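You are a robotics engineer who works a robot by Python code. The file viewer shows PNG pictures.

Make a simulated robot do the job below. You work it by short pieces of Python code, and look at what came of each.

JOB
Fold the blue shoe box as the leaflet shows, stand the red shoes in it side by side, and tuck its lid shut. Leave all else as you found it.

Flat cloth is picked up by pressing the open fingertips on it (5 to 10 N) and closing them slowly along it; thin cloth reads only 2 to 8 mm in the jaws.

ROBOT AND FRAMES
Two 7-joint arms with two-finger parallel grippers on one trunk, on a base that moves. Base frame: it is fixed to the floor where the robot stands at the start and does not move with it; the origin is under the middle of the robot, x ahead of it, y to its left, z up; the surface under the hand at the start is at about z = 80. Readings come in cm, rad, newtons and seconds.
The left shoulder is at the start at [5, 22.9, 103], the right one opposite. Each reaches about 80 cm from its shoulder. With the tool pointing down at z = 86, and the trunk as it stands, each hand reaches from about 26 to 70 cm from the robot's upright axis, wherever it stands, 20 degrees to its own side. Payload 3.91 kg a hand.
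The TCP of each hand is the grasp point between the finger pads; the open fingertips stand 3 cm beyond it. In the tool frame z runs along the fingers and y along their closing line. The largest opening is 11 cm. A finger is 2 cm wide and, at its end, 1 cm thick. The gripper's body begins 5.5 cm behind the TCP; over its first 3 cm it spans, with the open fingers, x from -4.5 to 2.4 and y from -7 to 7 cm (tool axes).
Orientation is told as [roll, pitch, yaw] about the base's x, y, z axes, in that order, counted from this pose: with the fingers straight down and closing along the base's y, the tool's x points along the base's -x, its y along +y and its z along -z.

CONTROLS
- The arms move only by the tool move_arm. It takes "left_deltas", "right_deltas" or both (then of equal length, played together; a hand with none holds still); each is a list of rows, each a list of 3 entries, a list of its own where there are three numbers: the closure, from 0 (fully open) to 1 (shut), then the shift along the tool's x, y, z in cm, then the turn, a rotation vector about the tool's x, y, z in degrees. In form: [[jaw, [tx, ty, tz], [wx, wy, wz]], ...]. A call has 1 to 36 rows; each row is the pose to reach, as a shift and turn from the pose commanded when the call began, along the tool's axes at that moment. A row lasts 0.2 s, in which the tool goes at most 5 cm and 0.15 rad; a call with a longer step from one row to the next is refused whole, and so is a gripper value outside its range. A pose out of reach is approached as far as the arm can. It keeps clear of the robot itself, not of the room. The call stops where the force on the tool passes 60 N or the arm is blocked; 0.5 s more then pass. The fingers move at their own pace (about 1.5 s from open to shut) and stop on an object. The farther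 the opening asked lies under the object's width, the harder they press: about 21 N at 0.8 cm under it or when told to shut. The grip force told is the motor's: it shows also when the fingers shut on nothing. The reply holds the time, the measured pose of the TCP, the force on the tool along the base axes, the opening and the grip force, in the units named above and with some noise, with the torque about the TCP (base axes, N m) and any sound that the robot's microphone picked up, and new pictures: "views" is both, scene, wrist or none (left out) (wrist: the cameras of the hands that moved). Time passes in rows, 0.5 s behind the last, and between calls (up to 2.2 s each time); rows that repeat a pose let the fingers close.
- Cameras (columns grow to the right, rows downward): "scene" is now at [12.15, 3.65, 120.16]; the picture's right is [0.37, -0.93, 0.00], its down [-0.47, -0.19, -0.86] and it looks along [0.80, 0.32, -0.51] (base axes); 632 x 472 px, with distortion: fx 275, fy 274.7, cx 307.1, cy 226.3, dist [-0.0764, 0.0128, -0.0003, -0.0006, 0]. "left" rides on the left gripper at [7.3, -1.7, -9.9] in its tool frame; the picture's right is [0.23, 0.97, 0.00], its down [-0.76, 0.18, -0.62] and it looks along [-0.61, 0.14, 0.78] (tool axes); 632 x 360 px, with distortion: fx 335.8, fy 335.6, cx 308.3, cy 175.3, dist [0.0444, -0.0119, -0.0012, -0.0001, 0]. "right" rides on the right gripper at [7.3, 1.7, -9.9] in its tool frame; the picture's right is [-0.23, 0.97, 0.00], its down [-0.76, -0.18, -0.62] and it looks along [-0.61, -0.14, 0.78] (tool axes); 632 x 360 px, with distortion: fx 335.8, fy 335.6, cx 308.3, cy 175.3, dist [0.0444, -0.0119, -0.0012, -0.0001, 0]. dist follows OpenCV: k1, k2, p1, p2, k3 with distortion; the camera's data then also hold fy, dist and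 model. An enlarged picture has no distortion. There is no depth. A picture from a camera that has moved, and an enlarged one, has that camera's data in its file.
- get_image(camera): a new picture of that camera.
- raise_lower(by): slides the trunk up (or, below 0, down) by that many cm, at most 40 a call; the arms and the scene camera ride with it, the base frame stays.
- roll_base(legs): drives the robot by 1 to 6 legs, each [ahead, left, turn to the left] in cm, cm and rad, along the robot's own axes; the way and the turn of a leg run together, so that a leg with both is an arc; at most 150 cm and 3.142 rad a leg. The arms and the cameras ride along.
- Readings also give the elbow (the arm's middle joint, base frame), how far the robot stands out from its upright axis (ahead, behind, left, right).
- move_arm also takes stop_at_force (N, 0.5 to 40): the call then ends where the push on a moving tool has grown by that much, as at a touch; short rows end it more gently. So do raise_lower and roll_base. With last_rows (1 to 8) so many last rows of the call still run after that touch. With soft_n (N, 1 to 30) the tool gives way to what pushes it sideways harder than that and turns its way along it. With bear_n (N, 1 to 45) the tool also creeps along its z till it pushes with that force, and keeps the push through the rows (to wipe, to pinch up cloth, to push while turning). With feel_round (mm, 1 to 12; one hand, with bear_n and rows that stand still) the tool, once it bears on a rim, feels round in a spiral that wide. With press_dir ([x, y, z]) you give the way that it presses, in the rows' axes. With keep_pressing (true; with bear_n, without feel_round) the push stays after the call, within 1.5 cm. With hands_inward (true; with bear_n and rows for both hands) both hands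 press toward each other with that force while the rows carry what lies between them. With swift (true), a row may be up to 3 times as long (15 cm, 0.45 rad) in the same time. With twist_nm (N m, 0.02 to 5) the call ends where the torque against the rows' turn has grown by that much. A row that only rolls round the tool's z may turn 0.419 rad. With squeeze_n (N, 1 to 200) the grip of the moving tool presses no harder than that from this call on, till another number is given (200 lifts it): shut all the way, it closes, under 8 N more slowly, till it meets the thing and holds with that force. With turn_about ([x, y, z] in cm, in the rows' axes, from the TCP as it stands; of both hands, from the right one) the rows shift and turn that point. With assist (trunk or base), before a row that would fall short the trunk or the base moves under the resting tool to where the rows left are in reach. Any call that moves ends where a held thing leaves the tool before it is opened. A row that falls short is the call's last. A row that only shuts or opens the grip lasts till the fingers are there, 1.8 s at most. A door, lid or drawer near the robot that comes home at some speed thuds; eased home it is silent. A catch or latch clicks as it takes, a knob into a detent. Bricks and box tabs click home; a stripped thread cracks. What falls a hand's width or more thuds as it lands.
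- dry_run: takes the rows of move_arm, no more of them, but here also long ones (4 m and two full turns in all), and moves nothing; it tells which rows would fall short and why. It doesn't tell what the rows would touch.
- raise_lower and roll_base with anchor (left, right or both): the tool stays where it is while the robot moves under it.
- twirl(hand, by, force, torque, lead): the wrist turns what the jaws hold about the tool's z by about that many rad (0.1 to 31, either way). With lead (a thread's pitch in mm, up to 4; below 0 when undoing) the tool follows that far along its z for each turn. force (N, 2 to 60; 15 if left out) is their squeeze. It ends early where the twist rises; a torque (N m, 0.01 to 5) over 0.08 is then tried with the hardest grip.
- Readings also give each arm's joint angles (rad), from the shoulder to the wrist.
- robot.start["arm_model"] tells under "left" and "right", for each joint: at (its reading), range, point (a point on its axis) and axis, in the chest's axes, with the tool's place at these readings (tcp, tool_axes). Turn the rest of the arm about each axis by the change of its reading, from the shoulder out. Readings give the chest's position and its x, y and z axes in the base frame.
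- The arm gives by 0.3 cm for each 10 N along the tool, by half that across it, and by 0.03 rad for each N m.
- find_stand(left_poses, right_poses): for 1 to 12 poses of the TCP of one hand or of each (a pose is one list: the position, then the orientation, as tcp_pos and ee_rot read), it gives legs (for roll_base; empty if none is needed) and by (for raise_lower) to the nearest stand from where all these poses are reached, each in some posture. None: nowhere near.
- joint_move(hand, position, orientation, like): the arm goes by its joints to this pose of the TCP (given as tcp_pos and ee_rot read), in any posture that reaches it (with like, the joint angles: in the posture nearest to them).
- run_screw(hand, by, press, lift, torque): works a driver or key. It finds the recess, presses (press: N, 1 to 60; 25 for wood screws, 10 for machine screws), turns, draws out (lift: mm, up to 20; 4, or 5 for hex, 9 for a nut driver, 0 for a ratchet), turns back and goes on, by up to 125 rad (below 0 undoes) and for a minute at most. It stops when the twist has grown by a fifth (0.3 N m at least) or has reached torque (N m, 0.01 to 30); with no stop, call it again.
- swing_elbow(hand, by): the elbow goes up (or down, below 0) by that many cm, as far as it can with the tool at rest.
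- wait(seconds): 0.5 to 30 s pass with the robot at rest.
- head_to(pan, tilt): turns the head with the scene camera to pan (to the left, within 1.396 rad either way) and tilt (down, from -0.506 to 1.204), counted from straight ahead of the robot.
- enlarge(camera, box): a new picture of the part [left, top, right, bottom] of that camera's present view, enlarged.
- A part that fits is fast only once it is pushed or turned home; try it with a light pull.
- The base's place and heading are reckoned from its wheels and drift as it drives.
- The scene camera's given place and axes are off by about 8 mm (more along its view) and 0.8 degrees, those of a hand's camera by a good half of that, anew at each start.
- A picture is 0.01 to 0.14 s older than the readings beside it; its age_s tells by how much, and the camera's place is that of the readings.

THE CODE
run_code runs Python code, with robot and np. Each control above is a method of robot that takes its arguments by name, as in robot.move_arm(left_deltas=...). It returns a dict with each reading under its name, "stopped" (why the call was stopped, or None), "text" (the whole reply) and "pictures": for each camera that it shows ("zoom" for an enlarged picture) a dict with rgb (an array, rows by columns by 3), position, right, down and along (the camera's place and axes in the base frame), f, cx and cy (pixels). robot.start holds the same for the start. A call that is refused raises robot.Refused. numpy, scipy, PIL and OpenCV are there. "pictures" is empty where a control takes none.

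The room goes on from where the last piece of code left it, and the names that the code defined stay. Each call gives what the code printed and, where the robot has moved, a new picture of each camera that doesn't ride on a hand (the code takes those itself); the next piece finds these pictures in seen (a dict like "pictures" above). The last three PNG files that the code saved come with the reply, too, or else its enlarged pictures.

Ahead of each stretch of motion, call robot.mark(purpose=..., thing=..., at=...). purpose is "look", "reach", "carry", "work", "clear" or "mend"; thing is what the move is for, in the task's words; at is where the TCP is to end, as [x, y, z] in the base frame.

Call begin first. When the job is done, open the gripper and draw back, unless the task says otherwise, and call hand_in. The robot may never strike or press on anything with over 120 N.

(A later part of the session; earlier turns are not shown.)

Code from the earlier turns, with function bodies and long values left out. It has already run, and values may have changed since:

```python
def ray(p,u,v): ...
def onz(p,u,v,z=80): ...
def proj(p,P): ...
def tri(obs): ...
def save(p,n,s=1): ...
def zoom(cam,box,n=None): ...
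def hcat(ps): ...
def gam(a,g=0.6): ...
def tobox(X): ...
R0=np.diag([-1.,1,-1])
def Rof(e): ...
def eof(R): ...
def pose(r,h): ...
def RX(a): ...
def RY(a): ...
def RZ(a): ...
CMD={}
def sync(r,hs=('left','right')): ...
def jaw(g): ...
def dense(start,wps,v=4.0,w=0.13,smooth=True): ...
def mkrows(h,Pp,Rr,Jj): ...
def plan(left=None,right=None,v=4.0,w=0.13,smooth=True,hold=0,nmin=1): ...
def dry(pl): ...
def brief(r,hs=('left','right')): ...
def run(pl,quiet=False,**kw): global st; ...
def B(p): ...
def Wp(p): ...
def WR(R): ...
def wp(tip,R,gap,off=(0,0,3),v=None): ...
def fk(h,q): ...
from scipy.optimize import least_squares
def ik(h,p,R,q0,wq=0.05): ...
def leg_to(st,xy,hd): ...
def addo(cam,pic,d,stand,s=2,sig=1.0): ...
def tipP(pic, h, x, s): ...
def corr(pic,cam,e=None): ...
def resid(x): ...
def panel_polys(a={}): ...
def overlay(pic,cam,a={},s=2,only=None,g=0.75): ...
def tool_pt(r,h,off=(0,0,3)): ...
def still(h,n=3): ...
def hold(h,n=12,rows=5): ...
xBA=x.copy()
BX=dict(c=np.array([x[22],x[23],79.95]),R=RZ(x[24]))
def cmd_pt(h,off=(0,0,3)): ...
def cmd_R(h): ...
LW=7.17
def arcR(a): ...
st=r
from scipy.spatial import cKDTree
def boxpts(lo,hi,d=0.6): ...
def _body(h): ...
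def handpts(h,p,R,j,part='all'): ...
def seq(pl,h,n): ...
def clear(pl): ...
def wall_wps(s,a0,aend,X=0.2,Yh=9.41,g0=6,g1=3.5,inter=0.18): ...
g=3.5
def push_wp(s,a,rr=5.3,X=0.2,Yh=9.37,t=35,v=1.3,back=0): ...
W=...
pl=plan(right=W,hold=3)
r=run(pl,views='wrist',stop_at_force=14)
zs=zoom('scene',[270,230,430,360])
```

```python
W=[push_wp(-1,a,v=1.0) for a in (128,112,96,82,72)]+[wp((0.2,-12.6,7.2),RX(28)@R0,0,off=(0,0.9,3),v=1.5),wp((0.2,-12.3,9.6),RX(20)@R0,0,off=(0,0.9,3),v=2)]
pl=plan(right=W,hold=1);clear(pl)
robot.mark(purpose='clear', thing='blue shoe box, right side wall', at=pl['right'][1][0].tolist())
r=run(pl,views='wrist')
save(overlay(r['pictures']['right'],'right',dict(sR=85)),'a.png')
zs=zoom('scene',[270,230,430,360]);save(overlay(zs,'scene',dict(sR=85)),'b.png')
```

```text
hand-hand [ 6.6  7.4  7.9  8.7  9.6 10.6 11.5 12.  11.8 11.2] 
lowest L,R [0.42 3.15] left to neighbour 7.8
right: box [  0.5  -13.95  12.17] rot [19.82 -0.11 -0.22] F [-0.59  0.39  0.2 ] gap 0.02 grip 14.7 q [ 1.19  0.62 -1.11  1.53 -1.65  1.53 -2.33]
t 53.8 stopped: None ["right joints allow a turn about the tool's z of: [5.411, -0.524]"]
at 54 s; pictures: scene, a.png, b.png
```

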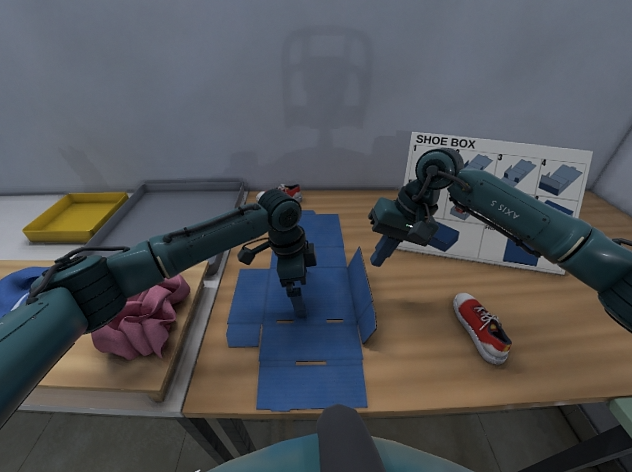

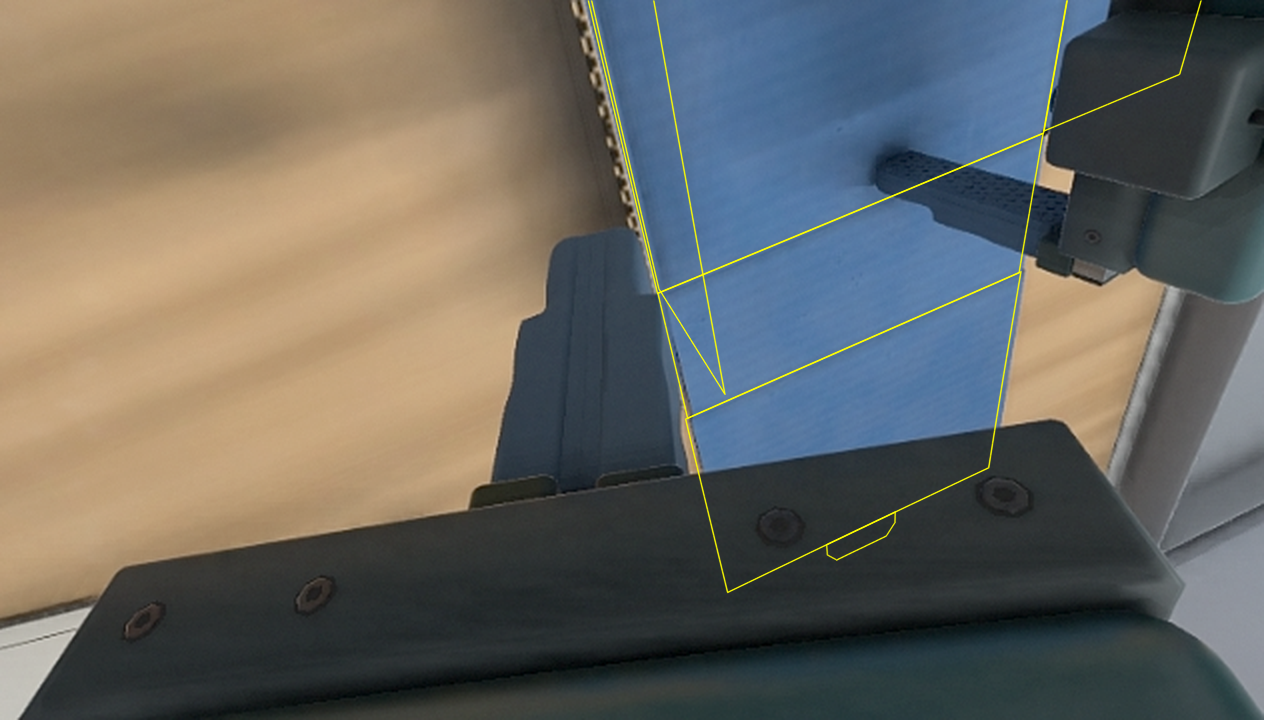

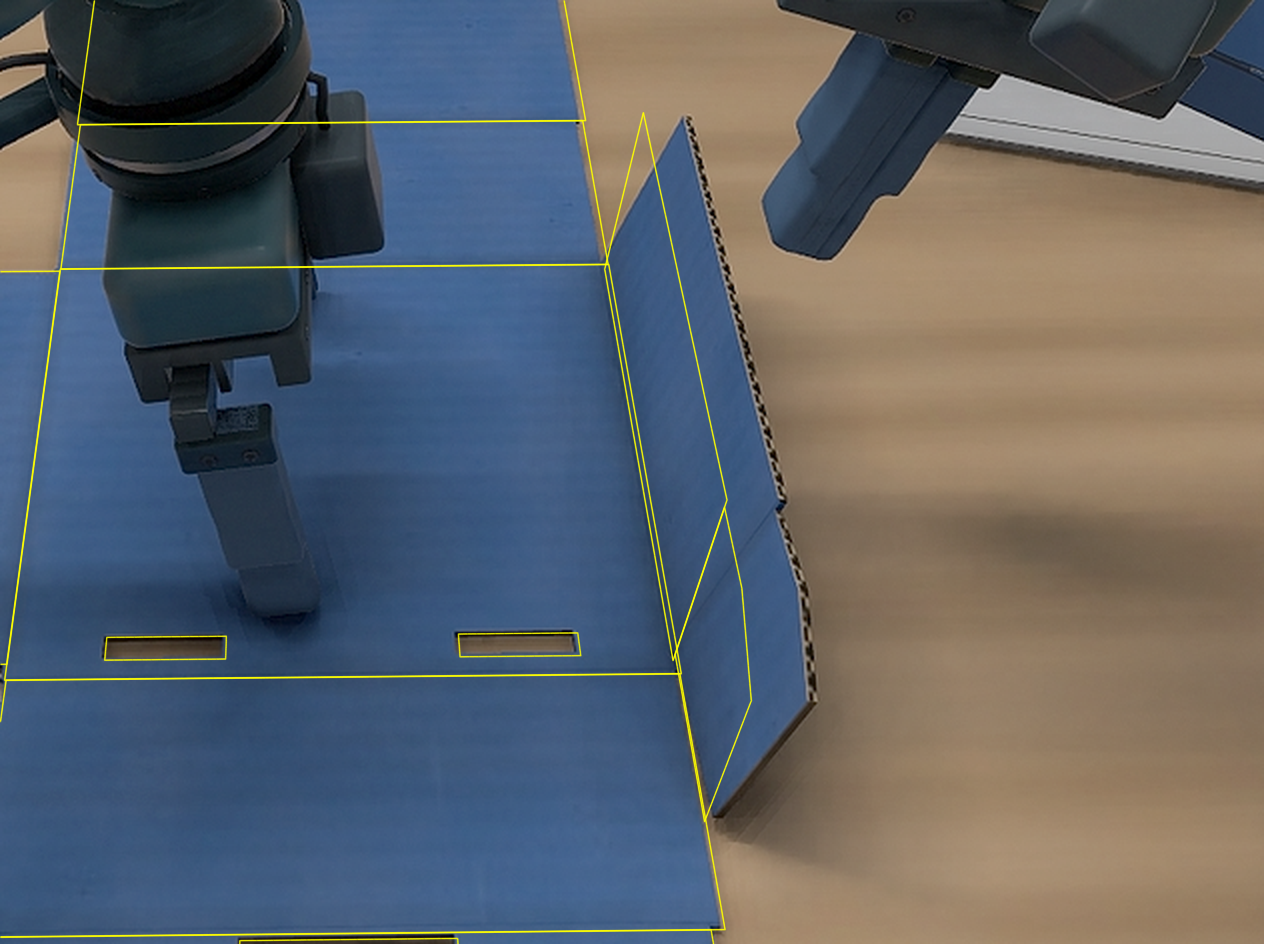

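```python
def fit_angles(obs,free,a0={},pose_free=False):
    """obs: (pic,cam,panel,vertex,(u,v)) ; returns angles (and box pose change)"""
    def f(x):
        a=dict(a0);a.update(zip(free,x[:len(free)]));pp=panel_polys(a);d=x[len(free):] if pose_free else np.zeros(3);out=[]
        for pic,cam,k,i,uv in obs:
            X=RZ(d[2])@pp[k][i]+[d[0],d[1],0];out+=list(proj(corr(pic,cam),Wp(X))[0]-uv)
        return out
    s=least_squares(f,[a0.get(k,0) for k in free]+([0,0,0] if pose_free else []));return s.x,np.abs(s.fun).max()
def h2(u,v): return np.array([(u+.5)/2-.5,(v+.5)/2-.5])
TH=0.25;HZ=-0.11
print(fit_angles([(zs,'scene','sR',2,h2(684,117)),(zs,'scene','sR',3,h2(778,503)),(zs,'scene','eR',2,h2(808,700)),(zs,'scene','eR',1,h2(715,815))],['sR','eR'],dict(sR=74)))
sync(st,('left',))
tl=cmd_pt('left');tr_=cmd_pt('right');D=np.array([-2.0,-5.0,0])
pl=plan(left=[wp(tl+D,cmd_R('left'),11)],v=0.8);clear(pl);dry(pl)
robot.mark(purpose='carry', thing='blue shoe box, slide it clear of the board', at=pl['left'][1][0].tolist())
r=run(pl,bear_n=9,press_dir=(CMD['left'][1].T@[0,0,-1.]).tolist(),views='wrist');print(tool_pt(r,'left')-tl)
BX['c']=Wp(D)
zs=zoom('scene',[235,255,435,425]);save(overlay(zs,'scene',dict(sR=74)),'b.png')
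WL6=r['pictures']['left'];save(overlay(WL6,'left',dict(sR=74)),'a.png')
```

```text
(array([74.07, -2.83]), np.float64(3.619233236874095))
hand-hand [10.4  9.7  9.   8.3  7.5  6.8  6.1] 
lowest L,R [0.43 8.95] left to neighbour 8.6
7 rows: every row is in reach
left: box [-1.35 -2.82  3.53] rot [  0.11  -9.57 -90.18] F [1.93 3.97 9.3 ] gap 10.98 grip 0.1 q [ 1.15  0.19 -1.31  1.33  1.21 -1.49 -0.48]
t 55.7 stopped: None ["left joints allow a turn about the tool's z of: [2.443, -4.014]"]
[-1.87 -4.97 -0.03]
at 56 s; pictures: scene, b.png, a.png
```

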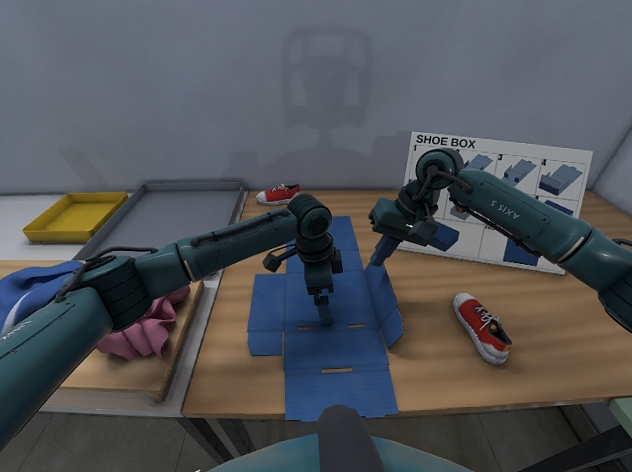

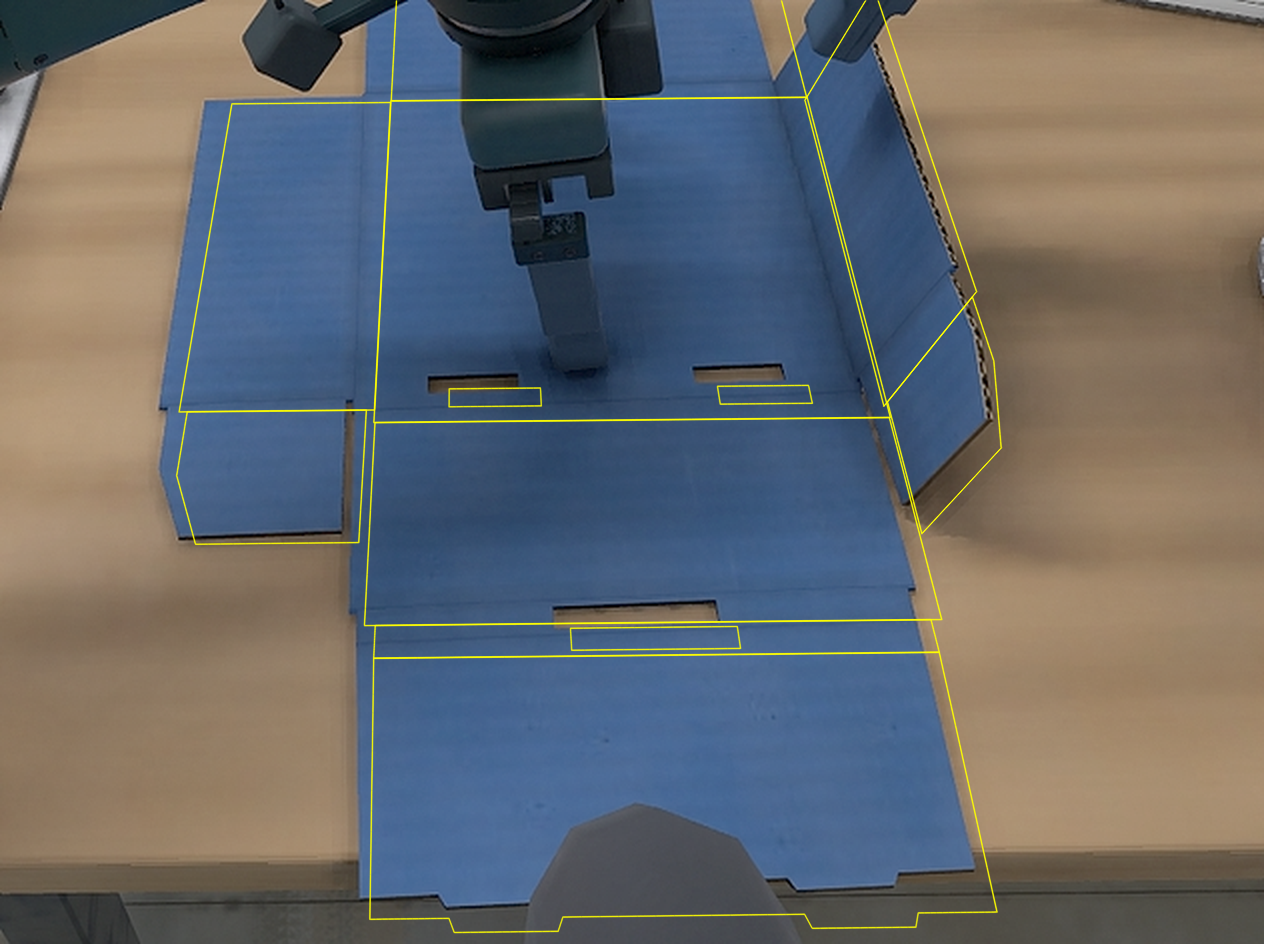

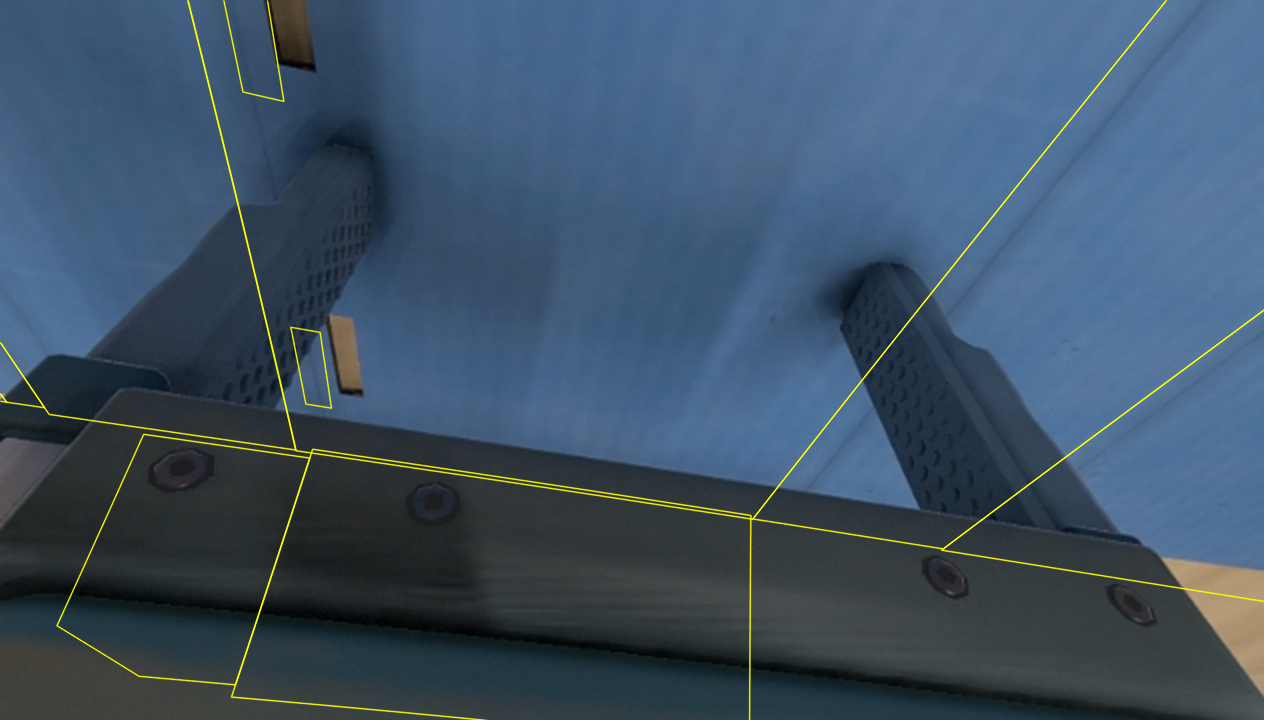

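```python
def setpose(d):
    BX['c']=Wp([d[0],d[1],0]);BX['R']=BX['R']@RZ(d[2]);print('box at',BX['c'],np.degrees(np.arctan2(BX['R'][1,0],BX['R'][0,0])))
ob=[(zs,'scene',k,i,h2(*uv)) for k,i,uv in [('sL',2,(205,101)),('sL',3,(160,406)),('eL',2,(179,537)),('eL',1,(341,531)),('f',2,(349,609)),('f',1,(915,587)),('i',10,(360,897)),('i',1,(974,866)),('slotL',1,(429,377)),('slotR',1,(781,364))]]
d,e=fit_angles(ob,[],{},True);print(d,e)
BX0=dict(c=np.array([xBA[22],xBA[23],79.95]),R=RZ(xBA[24]))
setpose(d)
OBP=np.vstack([boxpts((-22,21,0),(3,40,8),1),boxpts((-17,22,8),(-2,36,12.5),1),boxpts((3,19.5,0),(44,45,5.5),1)])@BX0['R'].T+BX0['c']
OTREE=cKDTree(OBP)
def clear(pl):
    n=max(len(x[2][0]) for x in pl.values());out=[];zm=[];ob=[]
    for a,b in zip(seq(pl,'left',n),seq(pl,'right',n)):
        A=handpts('left',*a);Bq=handpts('right',*b)
        out.append(cKDTree(A).query(Bq)[0].min());zm.append([A[:,2].min()-BX['c'][2],Bq[:,2].min()-BX['c'][2]]);ob.append(OTREE.query(A[::2])[0].min())
    print('hand-hand',np.round(out,1),'\nlowest L,R',np.min(zm,0),'left to neighbour',round(min(ob),1))
def panelpts(a,only):
    L=[]
    for k,pp in panel_polys(a).items():
        if k not in only: continue
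        cc=pp.mean(0)
        for i in range(len(pp)):
            n=int(np.linalg.norm(pp[i]-pp[(i+1)%len(pp)])/0.4)+2
            e=np.linspace(pp[i],pp[(i+1)%len(pp)],n)
            for t in np.linspace(0,1,22): L.append(e*(1-t)+cc*t)
    return np.vstack(L)@BX['R'].T+BX['c']
def boxclear(pl,a,only):
    T=cKDTree(panelpts(a,only))
    for h in pl: print(h,'to',only,np.round([T.query(handpts(h,*s))[0].min() for s in seq(pl,h,0)],1))
brief(st)
OFL=(0,5.5,3);RLl=RX(-2)@R0
pl=plan(left=[wp((0.5,4,4),RX(-9)@RZ(-82)@R0,11),wp((2.0,9.5,5),RX(-5)@RZ(-40)@R0,11),wp((3,17.0,1.3),RLl,11,off=OFL)],
        right=[wp((2,-9,10.5),RX(16)@R0,2),wp((3.5,-4.5,9),RX(5)@R0,5),wp((4,-3.8,5),R0,7),wp((4,-3.8,1.2),R0,7)],hold=1);clear(pl);boxclear(pl,dict(sR=74),['sR','eR']);dry(pl)
```

```text
[0.76 1.01 1.81] 1.0490301121546963
box at [69.62  8.36 79.95] -9.887378554130327
left: box [-0.07  1.17  3.53] rot [  0.11  -9.57 -91.98] F [2.06 3.91 9.3 ] gap 10.98 grip 0.1 q [ 1.15  0.19 -1.31  1.33  1.21 -1.49 -0.48]
right: box [  1.46 -10.01  12.14] rot [19.88 -0.   -2.03] F [-0.44 -0.38  0.4 ] gap 0.02 grip 14.9 q [ 1.19  0.62 -1.11  1.53 -1.65  1.53 -2.33]
t 55.7 stopped: None ["left joints allow a turn about the tool's z of: [2.443, -4.014]"]
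hand-hand [8.  8.8 9.4 9.4 8.6 7.4 5.9 4.9 3.9 3.1 3.  3.  3.2] 
lowest L,R [1.27 1.2 ] left to neighbour 4.7
left to ['sR', 'eR'] [11.6 12.6 13.2 13.6 13.9 14.  14.2 14.2 14.3 14.3 14.3 14.4 14.4]
right to ['sR', 'eR'] [2.6 2.8 2.9 2.8 2.9 3.2 3.6 3.7 3.4 2.9 2.3 1.8 1.3]
14 rows: every row is in reach
at 56 s; pictures: scene
```

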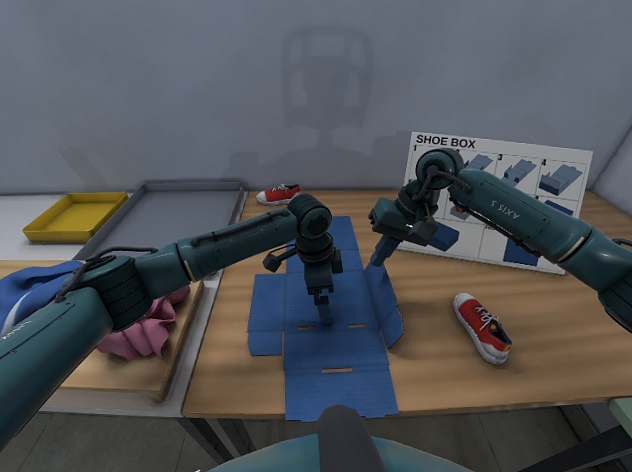

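```python
gL=9.5;OFL=(0,gL/2,3);RLl=RX(-2.3)@R0
pl=plan(left=[wp((0.5,4,4),RX(-9)@RZ(-82)@R0,11),wp((2.0,10,5),RX(-5)@RZ(-40)@R0,10),wp((3,17.0,1.2),RLl,gL,off=OFL)],
        right=[wp((2,-9,10.5),RX(16)@R0,2),wp((3.5,-4.8,9),RX(5)@R0,5),wp((4,-4.3,5),R0,6),wp((4,-4.3,1.1),R0,6)],hold=1);clear(pl)
robot.mark(purpose='reach', thing='blue shoe box, left side wall', at=pl['left'][1][0].tolist())
r=run(pl)
robot.mark(purpose='work', thing='blue shoe box, hold its floor down', at=wp((4,-4.3,0.3),R0,6)[0].tolist())
r=run(plan(right=[wp((4,-4.3,-0.1),R0,6)],v=0.3),stop_at_force=3);print(tool_pt(r,'right'))
r=hold('right',14);print(tool_pt(r,'right'),r['right_moment'])
WL7=robot.get_image(camera='left')['pictures']['left'];save(overlay(WL7,'left',dict(sR=74)),'a.png')
```

```text
hand-hand [8.  8.9 9.6 9.9 9.5 8.6 7.3 6.3 5.5 4.8 4.8 5.1 5.3] 
lowest L,R [1.16 1.1 ] left to neighbour 4.7
left: box [ 2.72 12.3   3.75] rot [-2.75  0.11  0.03] F [-1.23  0.09 -0.6 ] gap 9.49 grip 0.1 q [ 1.07  0.37 -1.13  1.39  1.09 -1.66  0.94]
right: box [ 3.93 -4.13  3.95] rot [0.11 0.23 0.03] F [-0.24 -0.96 -0.2 ] gap 6.05 grip 0.0 q [ 1.24  0.28 -1.38  1.22 -1.9   1.56 -2.28]
t 58.7 stopped: None ["left joints allow a turn about the tool's z of: [4.014, -2.443]", "right joints allow a turn about the tool's z of: [5.585, -0.698]"]
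right: box [ 4.07 -3.98  3.43] rot [0.11 0.23 0.03] F [-0.24  0.77  0.5 ] gap 6.05 grip 0.0 q [ 1.24  0.27 -1.38  1.2  -1.9   1.54 -2.29]
t 60.1 stopped: stopped in row 4 (right hand): the force on the tool changed by as much as was asked; the commanded pose now lies on the row's line, as far along as the tool got ["right joints allow a turn about the tool's z of: [5.585, -0.698]", "stopped in row 4 (right hand): the force on the tool changed by as much as was asked; the commanded pose now lies on the row's line, as far along as the tool got"]
[ 4.06 -3.97  0.43]
right: box [ 4.06 -3.98  3.4 ] rot [0.   0.06 0.03] F [-3.47 -1.62 14.  ] gap 6.0 grip 0.1 q [ 1.24  0.27 -1.38  1.19 -1.9   1.54 -2.29]
t 61.2 stopped: None ["right joints allow a turn about the tool's z of: [5.585, -0.698]"]
[ 4.06 -3.98  0.4 ] [-0.07, 0.13, -0.02]
at 61 s; pictures: scene, a.png
```

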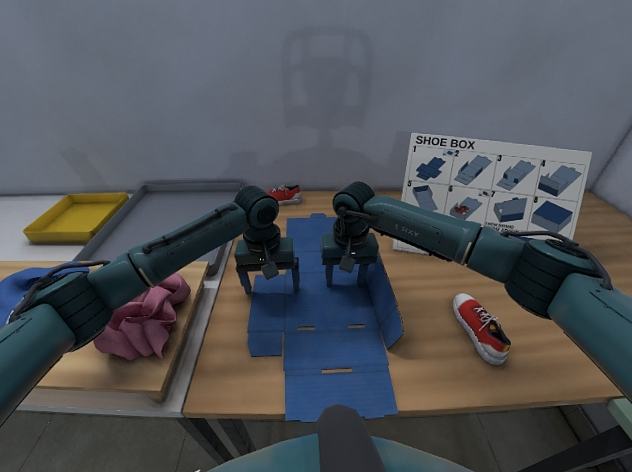

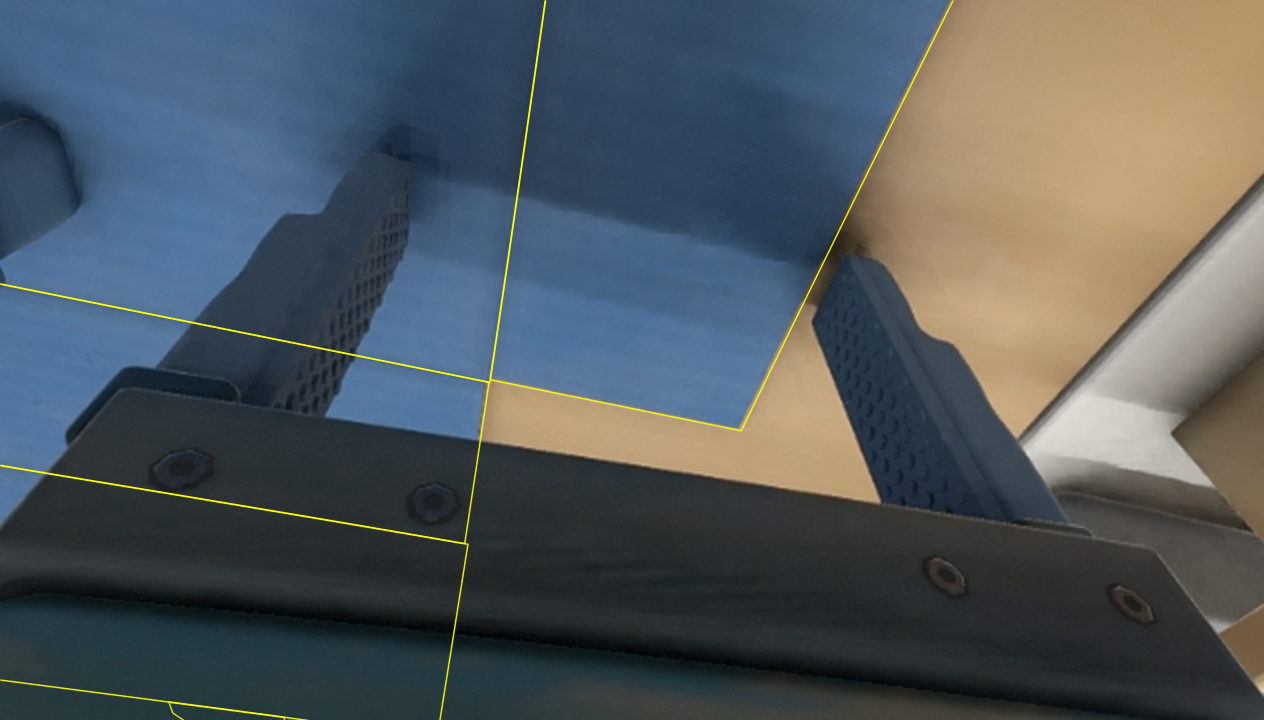

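```python
robot.mark(purpose='work', thing='blue shoe box, fold the left side wall up', at=wp((3,14.9,4.7),RLl,gL,off=OFL)[0].tolist())
r=run(plan(left=[wp((3,16.9,-0.4),RLl,gL,off=OFL,v=0.15)]),stop_at_force=2.5);print(tool_pt(r,'left',OFL),r['left_moment'])
r=run(still('left',5),bear_n=6,press_dir=(CMD['left'][1].T@BX['R']@[0,-1,0]).tolist(),keep_pressing=True);print(tool_pt(r,'left',OFL),r['left_moment'])
zz=zoom('left',[360,90,480,200]);save(gam(zz['rgb']),'c.png',1.5)
t0=cmd_pt('left',OFL);Rc=cmd_R('left')
def arcL(a): return t0+[0,-LW*(1-np.cos(np.radians(a))),LW*np.sin(np.radians(a))]
W=[wp(arcL(a),RX(-a*0.2)@Rc,gL,off=OFL,v=0.35 if a<5 else 0.75) for a in (3,8,14,20,26,32,38)]
pl=plan(left=W,smooth=False);clear(pl)
ok=abs((BX['R'].T@np.array(r['left_ft_force']))[1])>3.5
if ok:
    dr=np.array([0,-np.cos(np.radians(18)),-np.sin(np.radians(18))])
    r=run(pl,bear_n=6,press_dir=(CMD['left'][1].T@BX['R']@dr).tolist(),views='wrist');print(tool_pt(r,'left',OFL),arcL(38))
    save(overlay(r['pictures']['left'],'left',dict(sR=74,sL=38)),'a.png')
    zs=zoom('scene',[225,230,405,370]);save(overlay(zs,'scene',dict(sR=74,sL=38)),'b.png')
```

```text
left: box [ 2.7  12.26  3.39] rot [-2.64  0.06 -0.14] F [-0.34 -0.97  0.7 ] gap 9.48 grip 0.2 q [ 1.06  0.36 -1.14  1.38  1.09 -1.65  0.93]
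t 62.9 stopped: stopped in row 6 (left hand): the force on the tool changed by as much as was asked; the commanded pose now lies on the row's line, as far along as the tool got ["left joints allow a turn about the tool's z of: [4.014, -2.443]", "stopped in row 6 (left hand): the force on the tool changed by as much as was asked; the commanded pose now lies on the row's line, as far along as the tool got"]
[ 2.71 16.87  0.17] [0.04, 0.01, 0.04]
left: box [ 2.68 11.9   3.26] rot [-2.06  0.11  0.09] F [ 0.13  7.43 -0.7 ] gap 9.6 grip 3.0 q [ 1.06  0.35 -1.15  1.37  1.08 -1.66  0.94]
t 64.1 stopped: None ["left joints allow a turn about the tool's z of: [4.014, -2.443]"]
[ 2.67 16.54  0.09] [0.19, -0.01, 0.02]
hand-hand [4.6 4.6 4.6 4.5 4.3 4.  3.7 3.3] 
lowest L,R [0.34 0.4 ] left to neighbour 5.1
left: box [2.68 9.9  8.13] rot [-10.2   -0.11  -0.2 ] F [-0.37 -0.78 -0.6 ] gap 9.49 grip 0.1 q [ 1.09  0.36 -1.04  1.44  1.17 -1.67  0.96]
t 66.1 stopped: None ["left joints allow a turn about the tool's z of: [4.014, -2.269]"]
[ 2.7  14.04  4.34] [ 2.67 15.02  4.51]
at 66 s; pictures: scene, c.png, a.png, b.png
```

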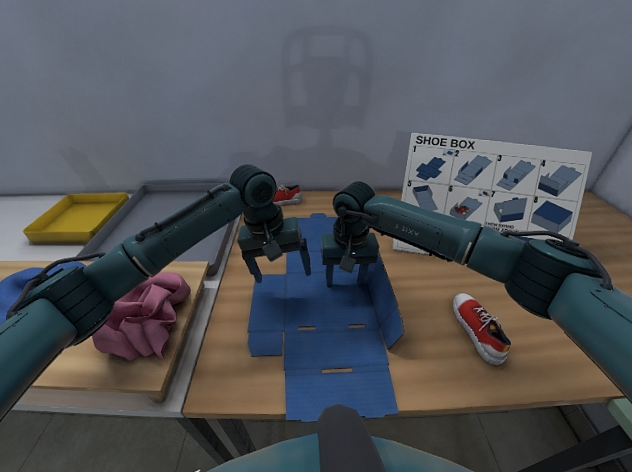

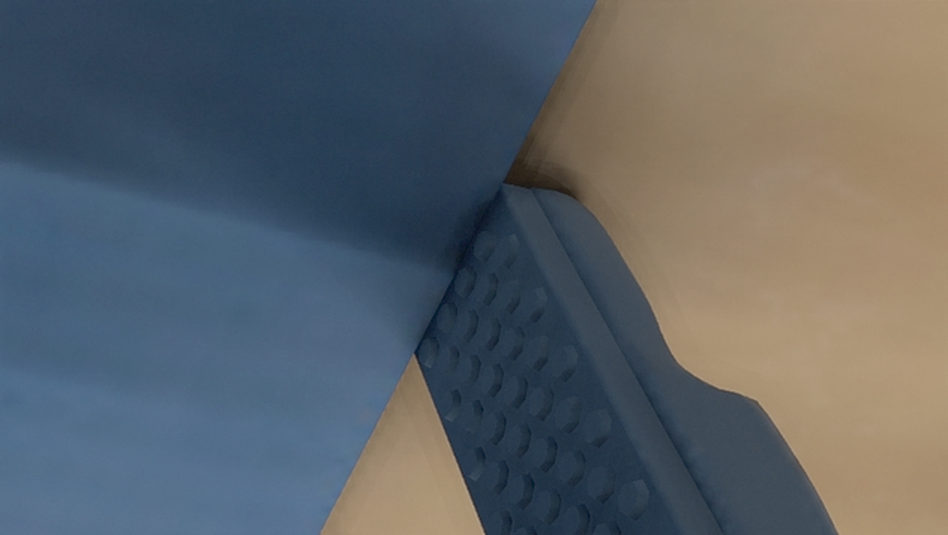

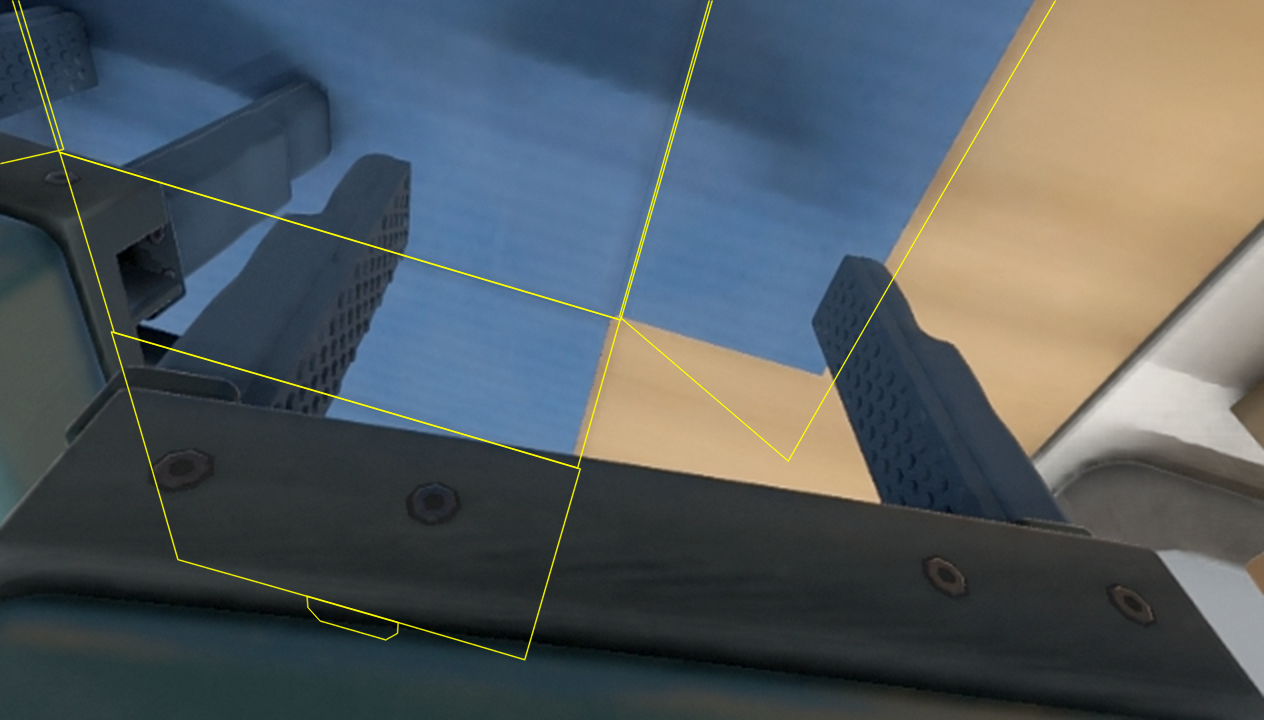

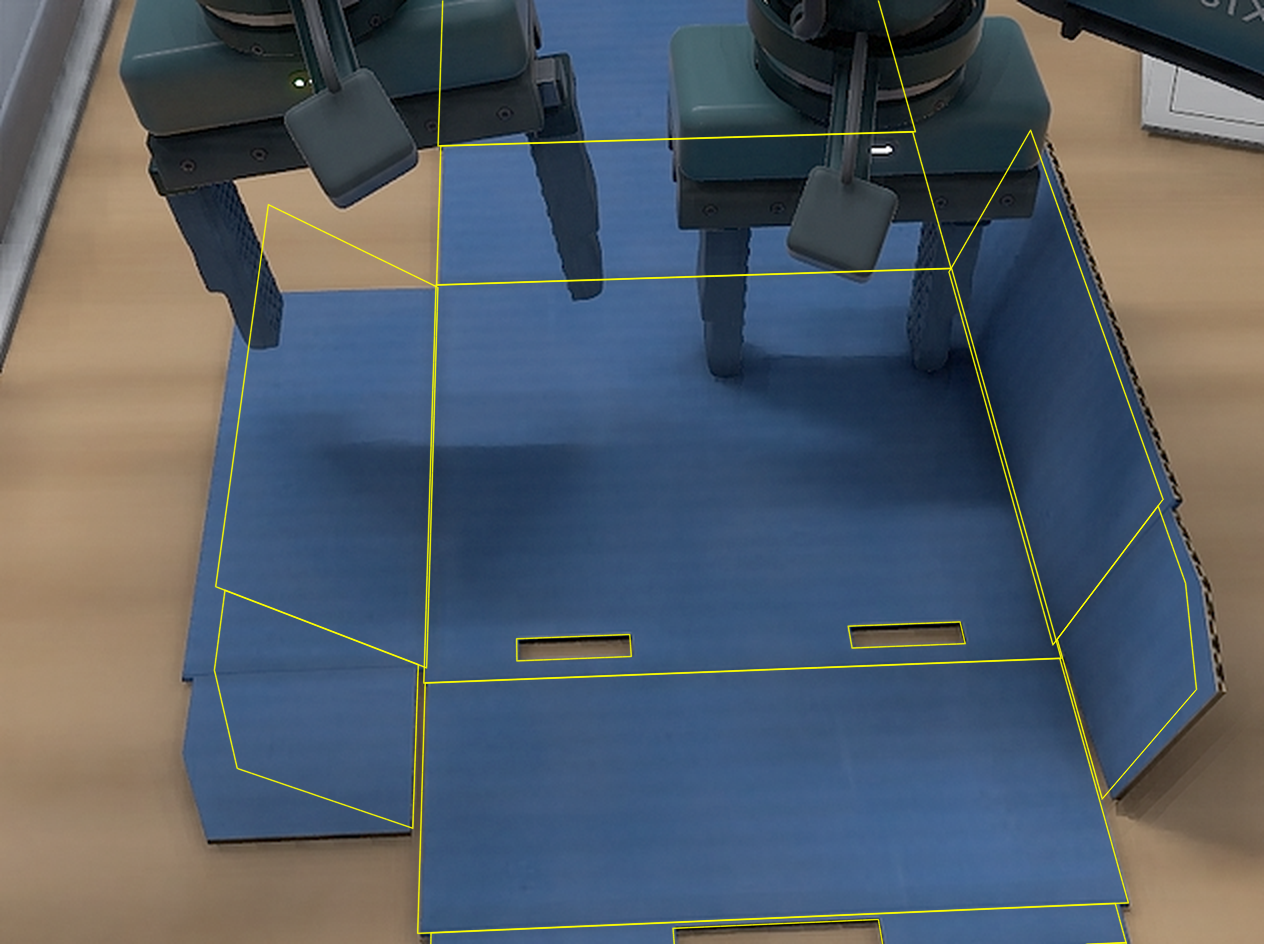

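```python
print(fit_angles([(zs,'scene','sR',3,h2(1173,500)),(zs,'scene','eR',2,h2(1215,690)),(zs,'scene','eR',1,h2(1112,795))],['sR','eR'],dict(sR=74)))
gL=11;OFL=(0,5.5,3);RLl=RX(-1.7)@R0
robot.mark(purpose='mend', thing='blue shoe box, take the left side wall edge again', at=wp((3,16.8,0.1),RLl,gL,off=OFL)[0].tolist())
pl=plan(left=[wp((3,16.4,2.2),RX(-4)@R0,gL,off=OFL,v=1.2),wp((3,16.85,0.7),RLl,gL,off=OFL,v=1.0),wp((3,16.85,-0.4),RLl,gL,off=OFL,v=0.15)],smooth=False);clear(pl)
r=run(pl,stop_at_force=2.5);print(tool_pt(r,'left',OFL),r['left_moment'])
r=robot.move_arm(left_deltas=[[1.0,[0,0,0],[0,0,0]]]*3,squeeze_n=3);st=r;CMD['left'][2]=1.0;brief(r)
print(tool_pt(r,'left',(0,r['left_finger_gap']/2,3)),r['left_moment'])
zz=zoom('left',[360,90,480,200]);save(gam(zz['rgb']),'c.png',1.5)
```

```text
(array([71.47, -3.41]), np.float64(2.358401479937129))
hand-hand [2.7 2.9 3.1 3.2 3.3 3.3 3.3 3.3 3.3 3.3 3.3 3.3] 
lowest L,R [-0.43  0.4 ] left to neighbour 4.8
left: box [ 2.78 11.49  3.28] rot [-1.55  0.11  0.09] F [0.2  0.03 0.5 ] gap 10.97 grip 0.2 q [ 1.06  0.33 -1.14  1.35  1.07 -1.67  0.94]
t 69.9 stopped: stopped in row 12 (left hand): the force on the tool changed by as much as was asked; the commanded pose now lies on the row's line, as far along as the tool got ["left joints allow a turn about the tool's z of: [4.014, -2.443]", "stopped in row 12 (left hand): the force on the tool changed by as much as was asked; the commanded pose now lies on the row's line, as far along as the tool got"]
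[ 2.77 16.91  0.13] [0.05, -0.06, -0.02]
left: box [ 2.87 11.83  3.24] rot [-1.43  0.06  0.2 ] F [-1.09  4.48  0.9 ] gap 9.87 grip 2.3 q [ 1.06  0.33 -1.14  1.35  1.06 -1.67  0.94]
right: box [ 4.16 -4.14  3.28] rot [0.   0.   0.03] F [-1.72 -3.55 13.4 ] gap 6.0 grip 0.1 q [ 1.24  0.27 -1.38  1.19 -1.9   1.54 -2.29]
t 75.5 stopped: None ["left joints allow a turn about the tool's z of: [4.014, -2.443]"]
[ 2.85 16.69  0.12] [0.08, 0.0, -0.05]
at 76 s; pictures: scene, c.png
```

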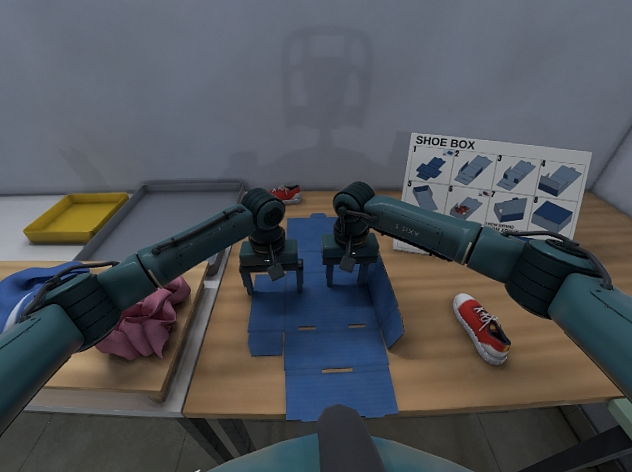

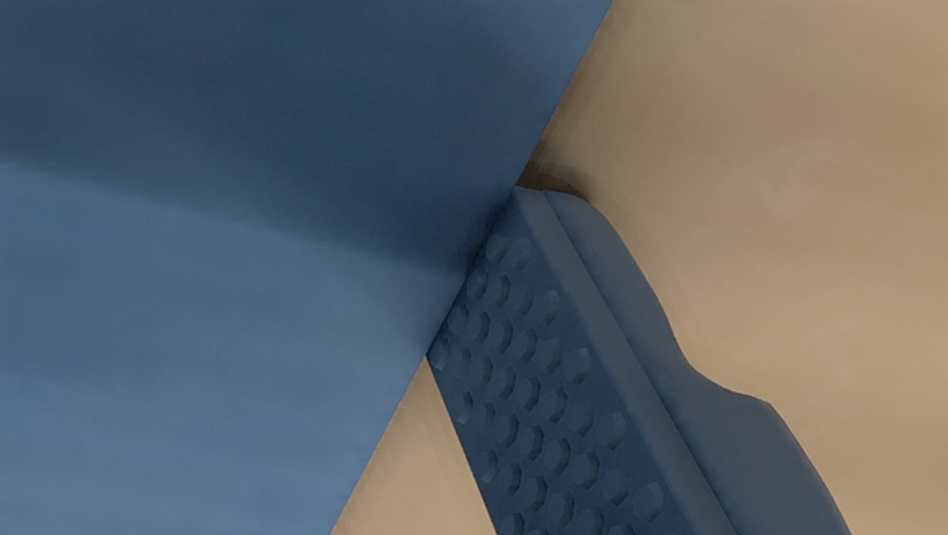

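```python
robot.mark(purpose='work', thing='blue shoe box, fold the left side wall up', at=(CMD['left'][0]+[0,0,5]).tolist())
def shift(h,d,v,j=None,**kw):
    return plan(**{h:[[CMD[h][0]+BX['R']@np.array(d,float),CMD[h][1],CMD[h][2] if j is None else j]]},v=v,**kw)
r=run(shift('left',(0,0,1.7),0.25));print(tool_pt(r,'left',(0,r['left_finger_gap']/2,3)))
zz=zoom('left',[360,90,480,200]);save(gam(zz['rgb']),'c.png',1.5)
zs=zoom('scene',[225,230,405,370]);save(overlay(zs,'scene',dict(sR=72,sL=13)),'b.png')
```

```text
left: box [ 2.93 11.37  4.82] rot [-1.72  0.34  0.26] F [0.62 0.51 0.5 ] gap 7.29 grip 0.0 q [ 1.09  0.33 -1.12  1.36  1.08 -1.7   0.94]
t 80.1 stopped: None ["left joints allow a turn about the tool's z of: [4.014, -2.269]"]
[ 2.89 14.93  1.71]
at 82 s; pictures: scene, c.png, b.png
```

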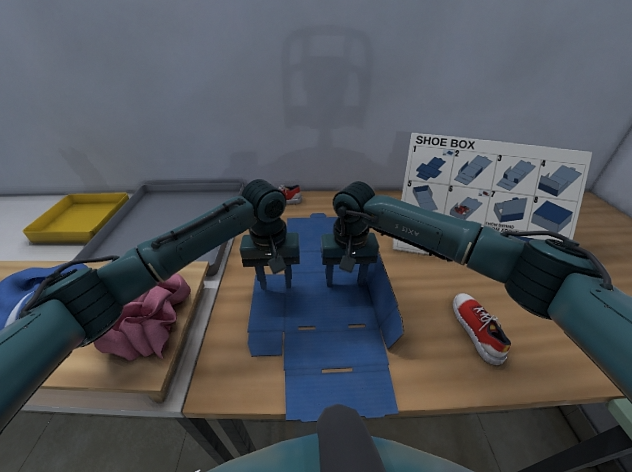

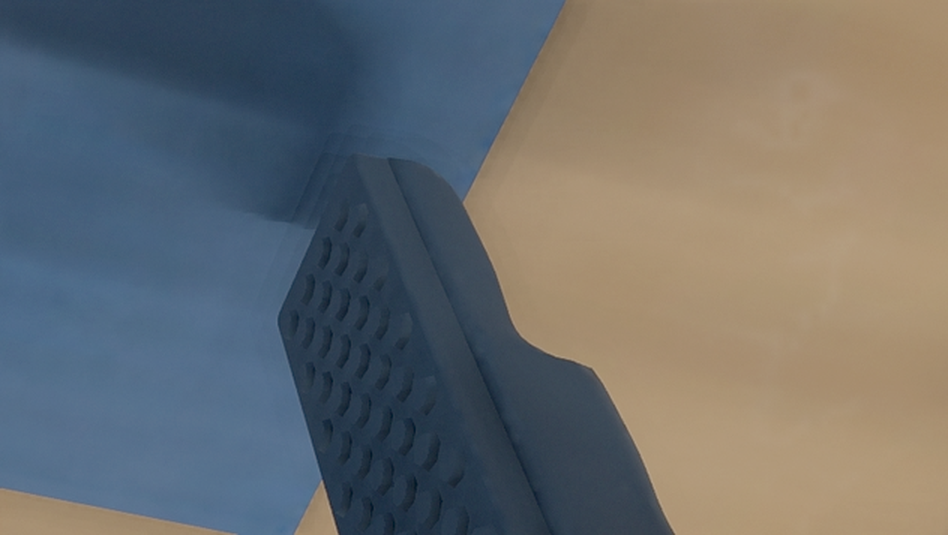

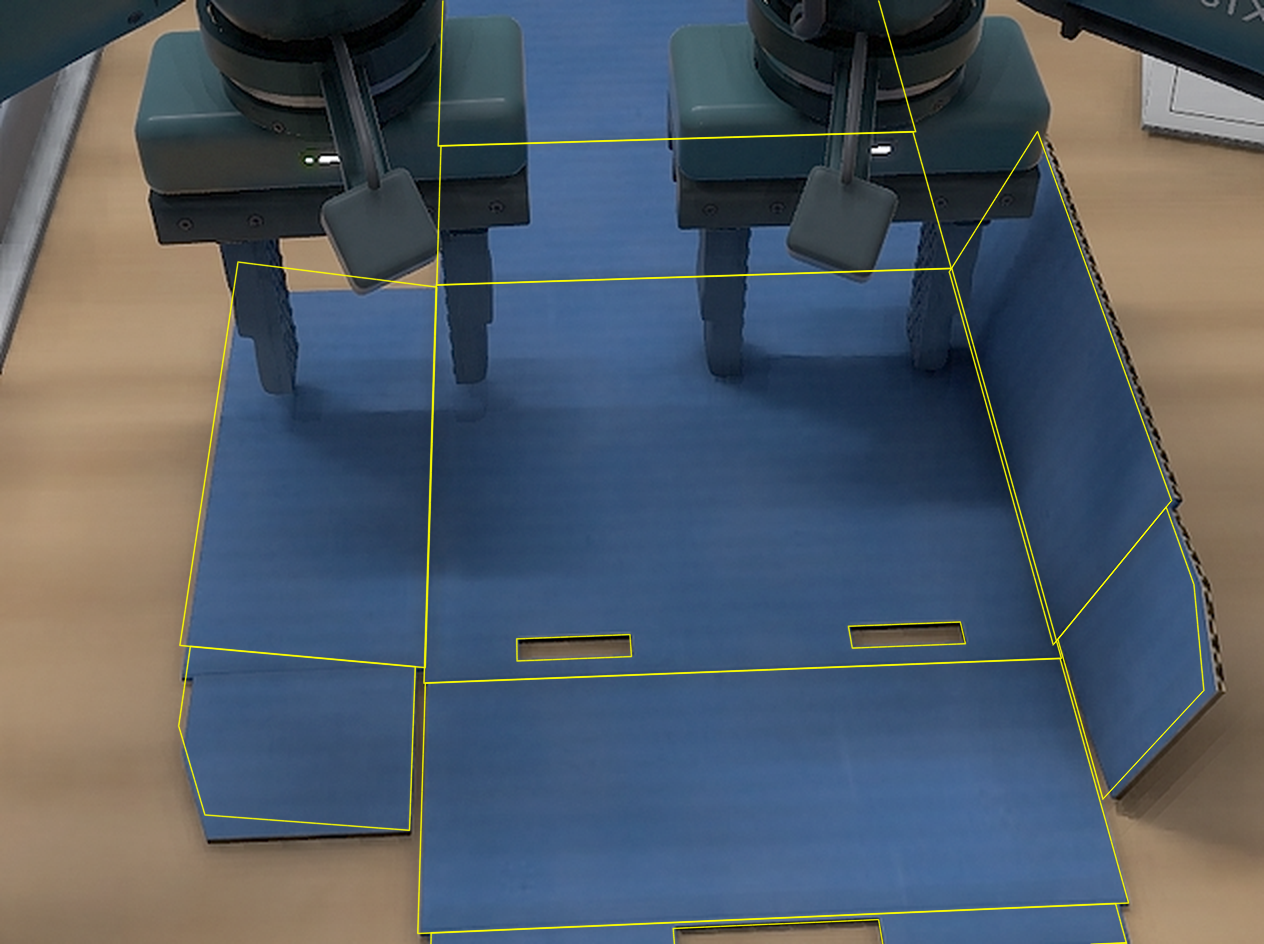

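```python
sync(st,('right',));CMD['left'][2]=jaw(2)
def wall_pose(s,a,rr,X,g,Yh=9.41,v=None):
    ar=np.radians(a);return wp((X,s*(Yh+rr*np.cos(ar)),.12+rr*np.sin(ar)),RX(-s*(90-a))@R0,g,v=v)
g=7
pl=plan(left=[wp((3.5,16.4,2.2),RX(-10)@R0,5,off=(0,2.5,3),v=1.5),wp((4,17.5,1.6),RX(-22)@R0,g,off=(0,g/2,3),v=1.5),wp((4,17.3,0.8),RX(-25)@R0,g,off=(0,g/2,3),v=1)],
        right=[wp((3.5,-4.8,5),RX(2)@R0,5),wp((3,-7.0,8.8),RX(8)@R0,4),wall_pose(-1,72,9.0,2.5,3.5),wall_pose(-1,72,6.5,2.5,3.5,v=1.5),wall_pose(-1,72,3.8,2.5,3.0,v=1.5)],v=2.5)
clear(pl);boxclear(pl,dict(sR=72),['sR','eR','sL']);dry(pl)
```

```text
hand-hand [ 6.7  8.4 10.9 13.7 17.2 20.1 20.1 19.3 18.6 18.3] 
lowest L,R [0.38 2.64] left to neighbour 1.9
left to ['sR', 'eR', 'sL'] [1.8 1.8 1.9 1.9 1.9 1.8 1.8 1.7 1.4 0.9]
right to ['sR', 'eR', 'sL'] [1.9 2.4 2.6 2.  1.3 2.5 2.  1.7 1.5 1.4]
10 rows: every row is in reach
at 84 s; pictures: scene
```

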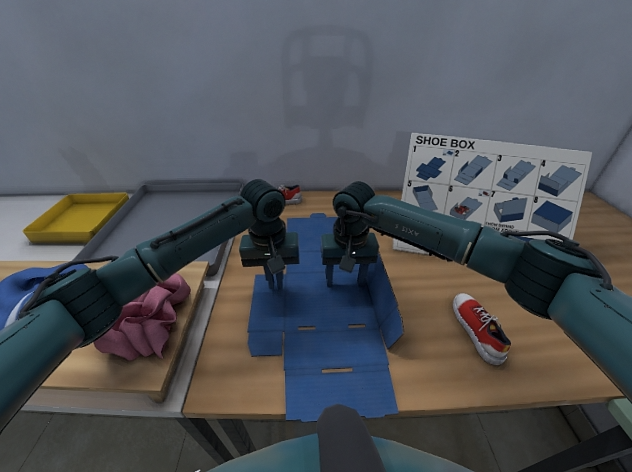

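```python
pl=plan(left=[wp((3.5,16.4,2.2),RX(-10)@R0,5,off=(0,2.5,3),v=1.5),wp((4.3,17.4,1.6),RX(-20)@R0,g,off=(0,g/2,3),v=1.5),wp((4.5,17.2,0.8),RX(-23)@R0,g,off=(0,g/2,3),v=1)],
        right=[wp((3.5,-4.8,5),RX(2)@R0,5),wp((3,-7.0,9.2),RX(8)@R0,4),wall_pose(-1,72,9.3,2.5,3.5),wall_pose(-1,72,6.5,2.5,3.5,v=1.5),wall_pose(-1,72,3.8,2.5,3.0,v=1.5)],v=2.5,nmin=15)
robot.mark(purpose='mend', thing='blue shoe box, take its right wall to tip the blank', at=pl['right'][1][0].tolist())
r=run(pl,squeeze_n=200)
r=run(shift('right',(0,0,0),1,j=1.0),views='wrist')
save(overlay(r['pictures']['right'],'right',dict(sR=72)),'a.png')
pl=plan(right=[wall_pose(-1,a,3.8,2.5,0,v=0.6) for a in (65,58,52,46)],w=0.07,hold=1);clear(pl)
robot.mark(purpose='mend', thing='blue shoe box, tip the blank so the left flap lifts', at=pl['right'][1][0].tolist())
if r['right_finger_gap']<0.6:
    r=run(pl)
    zs=zoom('scene',[215,225,455,425]);save(overlay(zs,'scene',dict(sR=46)),'b.png')
    WL8=robot.get_image(camera='left')['pictures']['left'];save(overlay(WL8,'left',dict(sR=46)),'c.png')
```

```text
left: box [ 4.71 15.13  4.74] rot [-23.26   0.29  -0.02] F [-0.47  1.54  1.1 ] gap 6.99 grip 0.0 q [ 0.94  0.5  -0.9   1.39  1.28 -1.49  0.71]
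right: box [  2.4  -11.41   5.82] rot [17.88  0.17  0.09] F [-0.35  0.24  0.  ] gap 3.04 grip 0.1 q [ 1.14  0.61 -1.2   1.42 -1.69  1.43 -2.46]
t 89.0 stopped: None ["left joints allow a turn about the tool's z of: [3.665, -2.793]", "right joints allow a turn about the tool's z of: [5.76, -0.524]"]
right: box [  2.33 -11.45   5.88] rot [18.05  0.17  0.15] F [ 0.43 -0.74  0.8 ] gap 0.23 grip 20.9 q [ 1.14  0.61 -1.2   1.42 -1.69  1.43 -2.46]
t 90.4 stopped: None ["right joints allow a turn about the tool's z of: [5.76, -0.524]"]
hand-hand [19.7 20.  20.2 20.5 20.7 20.9 21.2] 
lowest L,R [0.41 2.16] left to neighbour 2.2
right: box [  2.28 -14.09   4.49] rot [44.23  0.06  0.15] F [-0.8   1.08  2.8 ] gap 0.22 grip 21.1 q [ 0.93  0.7  -0.99  1.29 -1.33  1.29 -2.86]
t 92.2 stopped: None ["right joints allow a turn about the tool's z of: [5.934, -0.175]"]
at 92 s; pictures: scene, a.png, b.png, c.png
```

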